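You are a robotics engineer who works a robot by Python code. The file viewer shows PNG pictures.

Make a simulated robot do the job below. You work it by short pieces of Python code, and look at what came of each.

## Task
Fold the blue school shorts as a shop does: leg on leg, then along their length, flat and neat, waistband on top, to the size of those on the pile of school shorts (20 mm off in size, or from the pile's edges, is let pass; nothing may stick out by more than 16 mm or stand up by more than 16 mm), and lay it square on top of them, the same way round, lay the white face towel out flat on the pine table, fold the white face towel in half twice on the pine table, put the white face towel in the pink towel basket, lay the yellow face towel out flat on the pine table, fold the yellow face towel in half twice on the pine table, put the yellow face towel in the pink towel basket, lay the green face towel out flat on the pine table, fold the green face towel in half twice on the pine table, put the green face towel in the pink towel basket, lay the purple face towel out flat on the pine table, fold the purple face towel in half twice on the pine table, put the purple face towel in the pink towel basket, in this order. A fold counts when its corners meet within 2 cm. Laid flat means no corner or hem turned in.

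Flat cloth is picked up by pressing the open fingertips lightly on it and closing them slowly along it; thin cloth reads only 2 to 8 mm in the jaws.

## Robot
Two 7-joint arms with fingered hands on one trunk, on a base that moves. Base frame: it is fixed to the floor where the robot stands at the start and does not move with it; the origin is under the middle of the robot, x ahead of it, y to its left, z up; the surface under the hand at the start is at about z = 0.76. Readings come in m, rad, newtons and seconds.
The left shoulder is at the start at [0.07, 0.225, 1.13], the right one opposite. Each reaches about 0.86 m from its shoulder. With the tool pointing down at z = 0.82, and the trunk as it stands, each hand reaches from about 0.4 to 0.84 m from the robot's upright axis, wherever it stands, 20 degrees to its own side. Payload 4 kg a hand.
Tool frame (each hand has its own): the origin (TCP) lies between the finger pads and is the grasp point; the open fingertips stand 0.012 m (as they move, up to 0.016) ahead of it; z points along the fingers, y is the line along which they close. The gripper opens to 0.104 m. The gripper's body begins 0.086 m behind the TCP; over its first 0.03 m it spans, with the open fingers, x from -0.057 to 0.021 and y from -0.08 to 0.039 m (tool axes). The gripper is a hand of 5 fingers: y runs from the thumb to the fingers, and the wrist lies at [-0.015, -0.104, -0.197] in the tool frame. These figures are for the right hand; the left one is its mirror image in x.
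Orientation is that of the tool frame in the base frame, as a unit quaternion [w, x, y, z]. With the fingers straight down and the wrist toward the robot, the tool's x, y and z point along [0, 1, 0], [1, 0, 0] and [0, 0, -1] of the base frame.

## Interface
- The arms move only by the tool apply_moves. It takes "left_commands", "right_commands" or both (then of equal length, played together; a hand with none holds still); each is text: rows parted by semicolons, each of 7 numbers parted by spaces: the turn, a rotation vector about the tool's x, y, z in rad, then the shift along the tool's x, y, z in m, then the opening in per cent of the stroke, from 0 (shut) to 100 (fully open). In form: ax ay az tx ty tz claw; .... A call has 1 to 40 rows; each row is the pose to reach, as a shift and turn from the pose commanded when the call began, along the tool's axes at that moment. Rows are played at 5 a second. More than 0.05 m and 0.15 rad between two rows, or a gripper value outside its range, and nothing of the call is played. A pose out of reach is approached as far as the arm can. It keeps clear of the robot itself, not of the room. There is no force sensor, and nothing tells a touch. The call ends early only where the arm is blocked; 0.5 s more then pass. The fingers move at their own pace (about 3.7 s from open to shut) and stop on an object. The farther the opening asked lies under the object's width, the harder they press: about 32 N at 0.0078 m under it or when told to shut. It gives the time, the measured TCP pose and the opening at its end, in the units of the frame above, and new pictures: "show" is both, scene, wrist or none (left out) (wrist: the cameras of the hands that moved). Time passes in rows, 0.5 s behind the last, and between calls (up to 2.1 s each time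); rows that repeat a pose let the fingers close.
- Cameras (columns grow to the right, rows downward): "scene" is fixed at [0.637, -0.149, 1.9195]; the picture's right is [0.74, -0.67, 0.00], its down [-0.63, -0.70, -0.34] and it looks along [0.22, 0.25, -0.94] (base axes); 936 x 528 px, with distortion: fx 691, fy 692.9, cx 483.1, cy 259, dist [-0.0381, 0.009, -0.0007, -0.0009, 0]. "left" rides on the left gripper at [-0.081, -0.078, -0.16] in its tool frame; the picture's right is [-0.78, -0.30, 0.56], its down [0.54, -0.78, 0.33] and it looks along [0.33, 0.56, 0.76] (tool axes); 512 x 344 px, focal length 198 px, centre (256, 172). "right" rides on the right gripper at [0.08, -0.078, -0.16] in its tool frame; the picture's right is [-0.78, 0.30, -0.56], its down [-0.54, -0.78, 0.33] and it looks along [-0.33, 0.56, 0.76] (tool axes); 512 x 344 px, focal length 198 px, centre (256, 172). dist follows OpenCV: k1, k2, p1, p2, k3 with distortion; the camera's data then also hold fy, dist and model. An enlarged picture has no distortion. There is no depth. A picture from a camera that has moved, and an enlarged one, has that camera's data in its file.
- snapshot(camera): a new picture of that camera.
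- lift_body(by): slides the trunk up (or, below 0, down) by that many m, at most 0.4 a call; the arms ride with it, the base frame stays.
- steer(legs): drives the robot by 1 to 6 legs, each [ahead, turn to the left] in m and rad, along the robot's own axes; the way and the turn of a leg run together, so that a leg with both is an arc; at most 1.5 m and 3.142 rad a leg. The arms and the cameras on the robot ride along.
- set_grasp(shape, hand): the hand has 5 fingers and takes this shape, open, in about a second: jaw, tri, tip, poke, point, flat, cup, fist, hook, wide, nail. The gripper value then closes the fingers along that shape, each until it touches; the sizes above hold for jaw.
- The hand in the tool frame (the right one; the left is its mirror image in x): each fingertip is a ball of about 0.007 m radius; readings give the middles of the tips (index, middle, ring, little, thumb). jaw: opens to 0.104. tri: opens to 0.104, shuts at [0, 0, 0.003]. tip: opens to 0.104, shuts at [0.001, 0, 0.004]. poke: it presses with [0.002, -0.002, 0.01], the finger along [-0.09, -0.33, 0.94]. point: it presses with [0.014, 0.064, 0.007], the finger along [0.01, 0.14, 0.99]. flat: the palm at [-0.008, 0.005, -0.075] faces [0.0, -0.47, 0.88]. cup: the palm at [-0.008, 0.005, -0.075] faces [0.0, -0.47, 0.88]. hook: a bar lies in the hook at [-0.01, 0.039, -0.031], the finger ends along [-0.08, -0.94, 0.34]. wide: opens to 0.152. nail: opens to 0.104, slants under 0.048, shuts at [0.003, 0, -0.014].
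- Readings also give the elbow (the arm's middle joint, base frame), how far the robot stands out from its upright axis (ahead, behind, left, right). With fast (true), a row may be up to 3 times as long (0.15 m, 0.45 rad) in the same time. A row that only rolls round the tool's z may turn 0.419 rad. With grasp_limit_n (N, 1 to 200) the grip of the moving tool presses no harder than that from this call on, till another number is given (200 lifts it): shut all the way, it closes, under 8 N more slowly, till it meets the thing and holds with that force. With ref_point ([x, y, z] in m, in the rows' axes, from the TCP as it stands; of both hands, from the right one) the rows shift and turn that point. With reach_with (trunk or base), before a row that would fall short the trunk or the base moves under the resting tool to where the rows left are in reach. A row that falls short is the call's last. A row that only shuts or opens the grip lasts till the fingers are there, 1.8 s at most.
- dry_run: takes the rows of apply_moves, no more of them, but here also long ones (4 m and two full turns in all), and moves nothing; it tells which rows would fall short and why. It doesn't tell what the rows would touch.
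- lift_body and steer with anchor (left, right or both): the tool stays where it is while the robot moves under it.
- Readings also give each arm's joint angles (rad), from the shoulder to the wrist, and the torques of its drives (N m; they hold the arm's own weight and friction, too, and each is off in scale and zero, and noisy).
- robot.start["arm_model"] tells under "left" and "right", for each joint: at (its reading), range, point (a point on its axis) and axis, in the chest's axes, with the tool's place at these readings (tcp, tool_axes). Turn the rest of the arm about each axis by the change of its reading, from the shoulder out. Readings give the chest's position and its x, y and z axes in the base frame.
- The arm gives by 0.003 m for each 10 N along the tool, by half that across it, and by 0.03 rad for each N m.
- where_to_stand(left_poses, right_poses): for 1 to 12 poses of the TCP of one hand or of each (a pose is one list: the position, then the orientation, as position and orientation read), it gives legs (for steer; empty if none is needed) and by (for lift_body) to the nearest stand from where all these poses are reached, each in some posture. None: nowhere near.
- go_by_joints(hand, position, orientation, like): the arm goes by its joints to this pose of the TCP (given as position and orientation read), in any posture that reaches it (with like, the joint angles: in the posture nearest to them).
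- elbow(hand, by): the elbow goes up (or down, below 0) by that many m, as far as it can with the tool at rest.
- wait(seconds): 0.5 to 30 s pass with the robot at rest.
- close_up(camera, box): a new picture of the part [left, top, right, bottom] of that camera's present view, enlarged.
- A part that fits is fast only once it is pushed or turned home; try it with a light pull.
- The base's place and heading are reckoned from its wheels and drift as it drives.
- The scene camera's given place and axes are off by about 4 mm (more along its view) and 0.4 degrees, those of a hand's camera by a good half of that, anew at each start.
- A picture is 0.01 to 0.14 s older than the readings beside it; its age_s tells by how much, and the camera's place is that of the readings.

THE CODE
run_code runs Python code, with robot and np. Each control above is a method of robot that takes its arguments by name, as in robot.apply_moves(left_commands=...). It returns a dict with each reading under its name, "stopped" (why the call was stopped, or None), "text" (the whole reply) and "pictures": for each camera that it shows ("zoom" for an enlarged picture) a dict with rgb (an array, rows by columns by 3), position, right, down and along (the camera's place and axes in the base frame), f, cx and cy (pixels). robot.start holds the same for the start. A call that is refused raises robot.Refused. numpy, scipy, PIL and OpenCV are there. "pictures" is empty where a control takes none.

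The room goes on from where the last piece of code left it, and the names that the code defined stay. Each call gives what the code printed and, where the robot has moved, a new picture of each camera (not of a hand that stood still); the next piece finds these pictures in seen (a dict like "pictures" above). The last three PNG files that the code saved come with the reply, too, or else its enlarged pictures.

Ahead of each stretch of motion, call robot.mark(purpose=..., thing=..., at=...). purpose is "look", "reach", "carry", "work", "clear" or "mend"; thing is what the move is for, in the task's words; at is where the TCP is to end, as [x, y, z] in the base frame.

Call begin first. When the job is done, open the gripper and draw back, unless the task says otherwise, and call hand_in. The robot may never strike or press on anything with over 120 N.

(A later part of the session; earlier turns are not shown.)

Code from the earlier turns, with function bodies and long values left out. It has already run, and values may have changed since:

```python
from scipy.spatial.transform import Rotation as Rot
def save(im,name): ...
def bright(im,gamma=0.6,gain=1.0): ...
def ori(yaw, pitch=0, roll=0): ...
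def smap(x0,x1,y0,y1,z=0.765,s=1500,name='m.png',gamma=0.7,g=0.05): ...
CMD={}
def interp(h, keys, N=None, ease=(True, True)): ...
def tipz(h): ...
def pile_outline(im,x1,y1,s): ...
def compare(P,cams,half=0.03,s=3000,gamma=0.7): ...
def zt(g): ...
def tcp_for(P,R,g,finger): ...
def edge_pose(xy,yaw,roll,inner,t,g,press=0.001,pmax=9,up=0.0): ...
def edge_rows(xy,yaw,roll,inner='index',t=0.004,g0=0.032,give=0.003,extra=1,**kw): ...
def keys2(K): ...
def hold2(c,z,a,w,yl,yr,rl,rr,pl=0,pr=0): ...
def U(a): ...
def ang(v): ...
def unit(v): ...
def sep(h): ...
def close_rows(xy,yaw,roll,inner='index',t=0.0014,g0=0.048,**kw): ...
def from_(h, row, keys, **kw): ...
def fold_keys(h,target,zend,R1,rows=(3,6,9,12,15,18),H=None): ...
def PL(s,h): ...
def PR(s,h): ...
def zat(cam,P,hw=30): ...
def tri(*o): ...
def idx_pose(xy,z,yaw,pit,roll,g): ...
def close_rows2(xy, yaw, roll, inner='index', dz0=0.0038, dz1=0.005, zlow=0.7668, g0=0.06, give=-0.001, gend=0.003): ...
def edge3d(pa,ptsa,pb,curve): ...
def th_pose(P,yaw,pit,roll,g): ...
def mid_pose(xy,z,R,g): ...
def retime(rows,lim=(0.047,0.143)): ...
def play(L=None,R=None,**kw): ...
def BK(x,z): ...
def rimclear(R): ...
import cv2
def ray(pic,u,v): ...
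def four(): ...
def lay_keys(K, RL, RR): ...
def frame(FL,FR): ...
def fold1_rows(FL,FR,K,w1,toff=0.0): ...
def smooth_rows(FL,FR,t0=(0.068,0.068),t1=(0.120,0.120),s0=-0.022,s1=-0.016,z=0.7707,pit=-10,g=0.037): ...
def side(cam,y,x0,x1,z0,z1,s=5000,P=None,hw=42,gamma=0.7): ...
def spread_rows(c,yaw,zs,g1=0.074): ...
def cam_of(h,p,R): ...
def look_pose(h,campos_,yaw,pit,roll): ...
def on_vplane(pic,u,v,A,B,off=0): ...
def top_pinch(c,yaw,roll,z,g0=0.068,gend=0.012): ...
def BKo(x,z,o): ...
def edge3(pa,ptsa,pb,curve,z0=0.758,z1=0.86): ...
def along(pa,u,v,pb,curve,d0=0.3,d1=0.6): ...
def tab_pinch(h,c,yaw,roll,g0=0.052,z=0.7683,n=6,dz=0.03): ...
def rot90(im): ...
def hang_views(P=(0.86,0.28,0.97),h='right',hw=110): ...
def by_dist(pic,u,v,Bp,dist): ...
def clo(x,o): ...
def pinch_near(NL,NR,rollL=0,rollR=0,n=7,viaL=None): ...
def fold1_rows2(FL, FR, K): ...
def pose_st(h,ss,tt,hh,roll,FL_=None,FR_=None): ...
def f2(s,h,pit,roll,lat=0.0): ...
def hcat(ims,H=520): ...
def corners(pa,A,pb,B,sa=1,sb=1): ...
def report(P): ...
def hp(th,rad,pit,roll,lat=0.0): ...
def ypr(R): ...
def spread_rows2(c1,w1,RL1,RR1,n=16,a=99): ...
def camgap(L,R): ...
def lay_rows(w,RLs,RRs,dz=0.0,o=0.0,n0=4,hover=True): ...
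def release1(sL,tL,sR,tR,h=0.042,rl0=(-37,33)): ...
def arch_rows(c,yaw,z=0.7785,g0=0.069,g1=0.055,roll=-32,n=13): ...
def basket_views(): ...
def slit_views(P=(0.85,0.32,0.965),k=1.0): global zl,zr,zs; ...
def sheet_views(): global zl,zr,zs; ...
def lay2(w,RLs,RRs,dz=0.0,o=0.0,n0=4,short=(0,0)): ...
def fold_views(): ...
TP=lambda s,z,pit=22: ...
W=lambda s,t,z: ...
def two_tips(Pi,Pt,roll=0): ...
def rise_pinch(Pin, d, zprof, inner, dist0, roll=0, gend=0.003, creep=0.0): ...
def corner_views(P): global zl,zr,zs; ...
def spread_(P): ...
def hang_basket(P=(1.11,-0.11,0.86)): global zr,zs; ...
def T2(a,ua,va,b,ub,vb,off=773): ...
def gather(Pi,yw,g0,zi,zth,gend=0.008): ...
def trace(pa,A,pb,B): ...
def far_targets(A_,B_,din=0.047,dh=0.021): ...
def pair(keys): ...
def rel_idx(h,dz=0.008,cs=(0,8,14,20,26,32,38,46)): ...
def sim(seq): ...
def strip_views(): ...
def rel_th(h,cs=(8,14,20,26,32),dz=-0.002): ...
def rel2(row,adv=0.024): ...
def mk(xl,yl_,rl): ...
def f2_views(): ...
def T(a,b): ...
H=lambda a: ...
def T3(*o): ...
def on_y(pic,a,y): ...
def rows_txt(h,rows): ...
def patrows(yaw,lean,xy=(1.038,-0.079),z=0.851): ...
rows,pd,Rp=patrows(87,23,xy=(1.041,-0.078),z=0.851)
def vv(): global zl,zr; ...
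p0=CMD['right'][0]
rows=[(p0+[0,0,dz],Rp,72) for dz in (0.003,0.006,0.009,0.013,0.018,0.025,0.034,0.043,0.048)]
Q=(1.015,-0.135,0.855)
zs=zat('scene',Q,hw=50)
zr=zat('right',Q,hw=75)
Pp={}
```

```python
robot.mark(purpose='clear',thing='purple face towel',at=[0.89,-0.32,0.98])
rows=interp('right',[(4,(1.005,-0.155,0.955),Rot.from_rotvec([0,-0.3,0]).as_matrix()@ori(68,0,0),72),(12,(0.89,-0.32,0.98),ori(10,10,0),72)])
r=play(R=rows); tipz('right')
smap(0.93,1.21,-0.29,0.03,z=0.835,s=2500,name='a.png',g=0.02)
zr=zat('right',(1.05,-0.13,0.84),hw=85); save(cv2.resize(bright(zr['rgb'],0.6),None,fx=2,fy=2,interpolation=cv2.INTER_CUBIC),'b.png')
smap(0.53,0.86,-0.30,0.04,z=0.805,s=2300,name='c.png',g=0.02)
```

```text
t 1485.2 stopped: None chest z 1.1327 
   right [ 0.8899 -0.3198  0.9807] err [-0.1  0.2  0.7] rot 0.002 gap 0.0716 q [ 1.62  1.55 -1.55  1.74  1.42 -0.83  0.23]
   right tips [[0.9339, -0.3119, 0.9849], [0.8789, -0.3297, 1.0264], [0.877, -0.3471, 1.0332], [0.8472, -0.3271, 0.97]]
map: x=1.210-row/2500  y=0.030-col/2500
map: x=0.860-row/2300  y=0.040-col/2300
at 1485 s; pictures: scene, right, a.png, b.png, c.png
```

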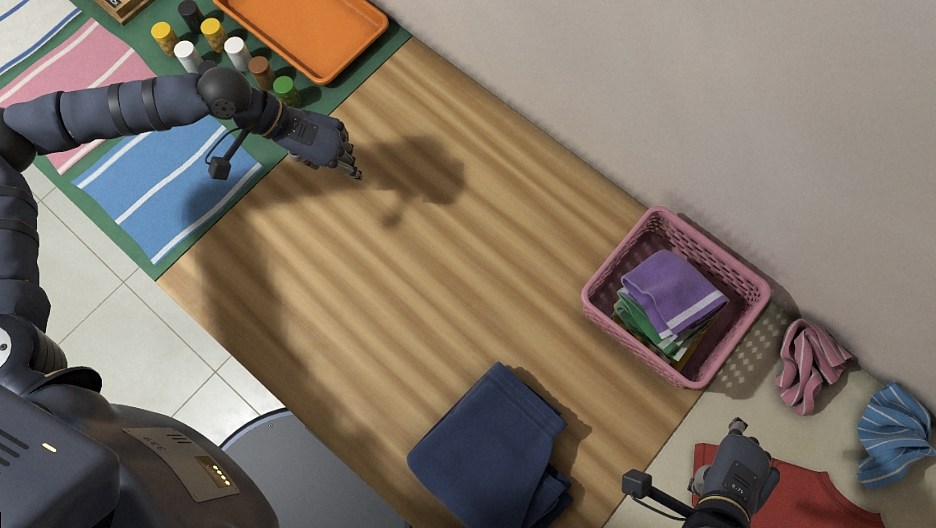

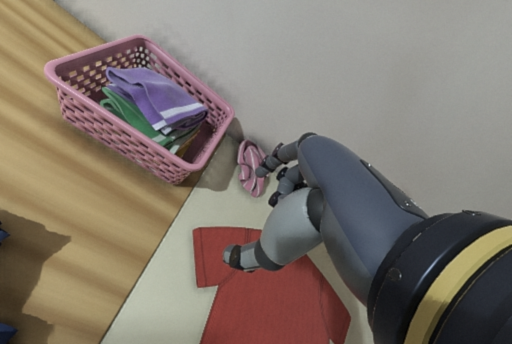

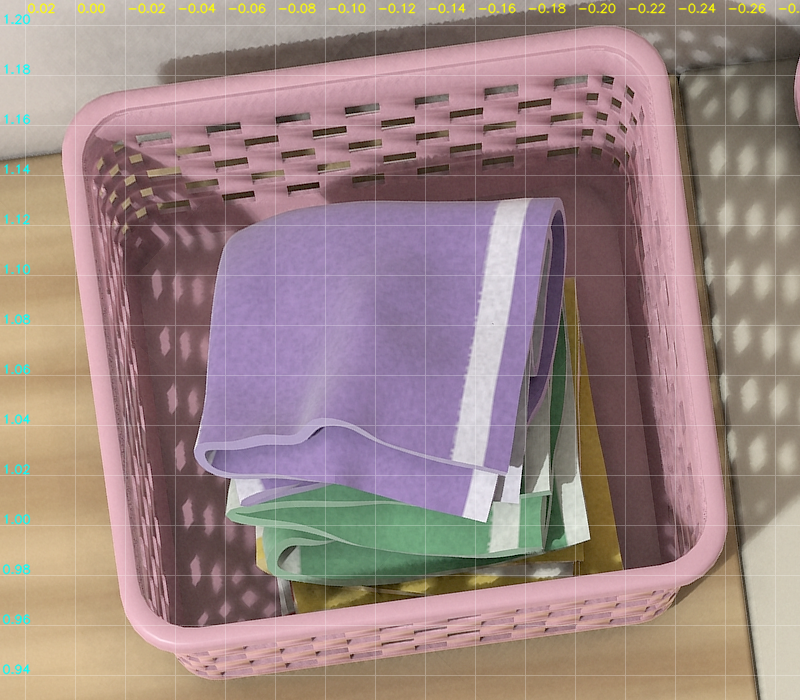

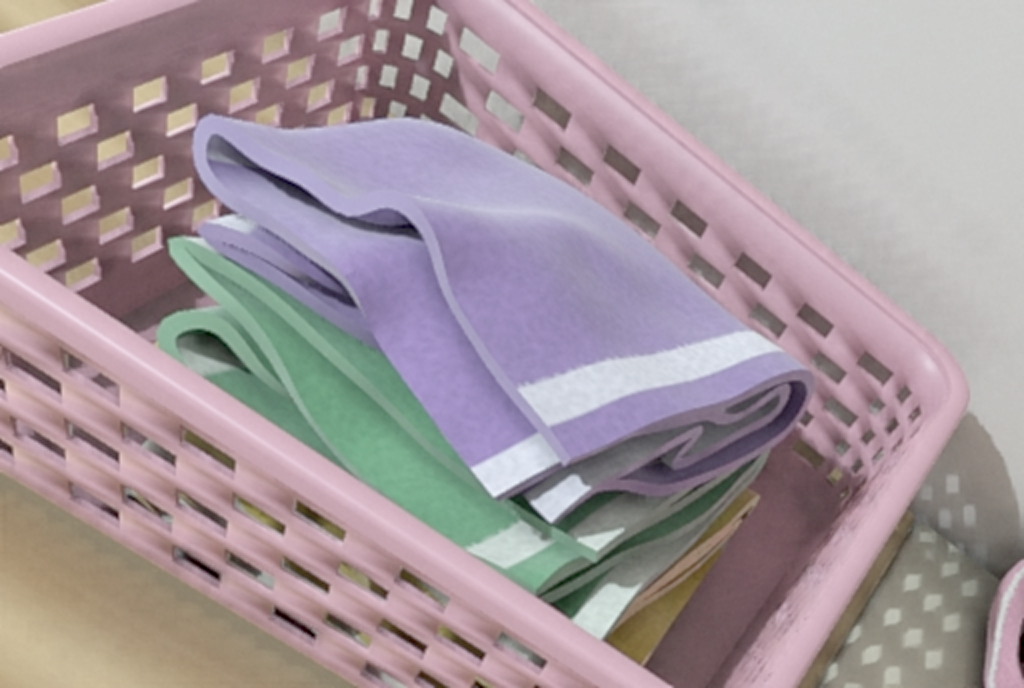

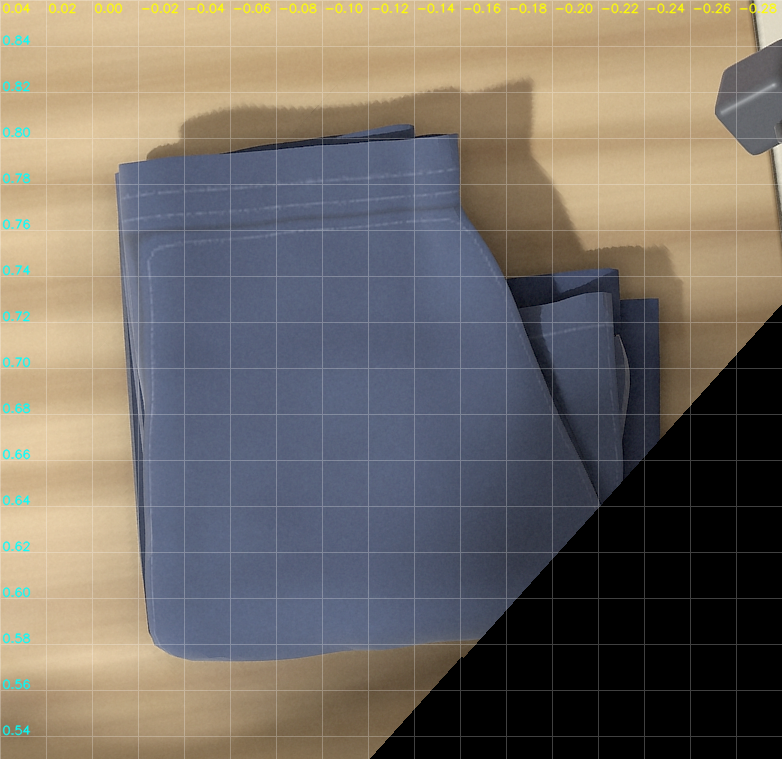

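Request:
hand_in()

```text
Handed in.
```

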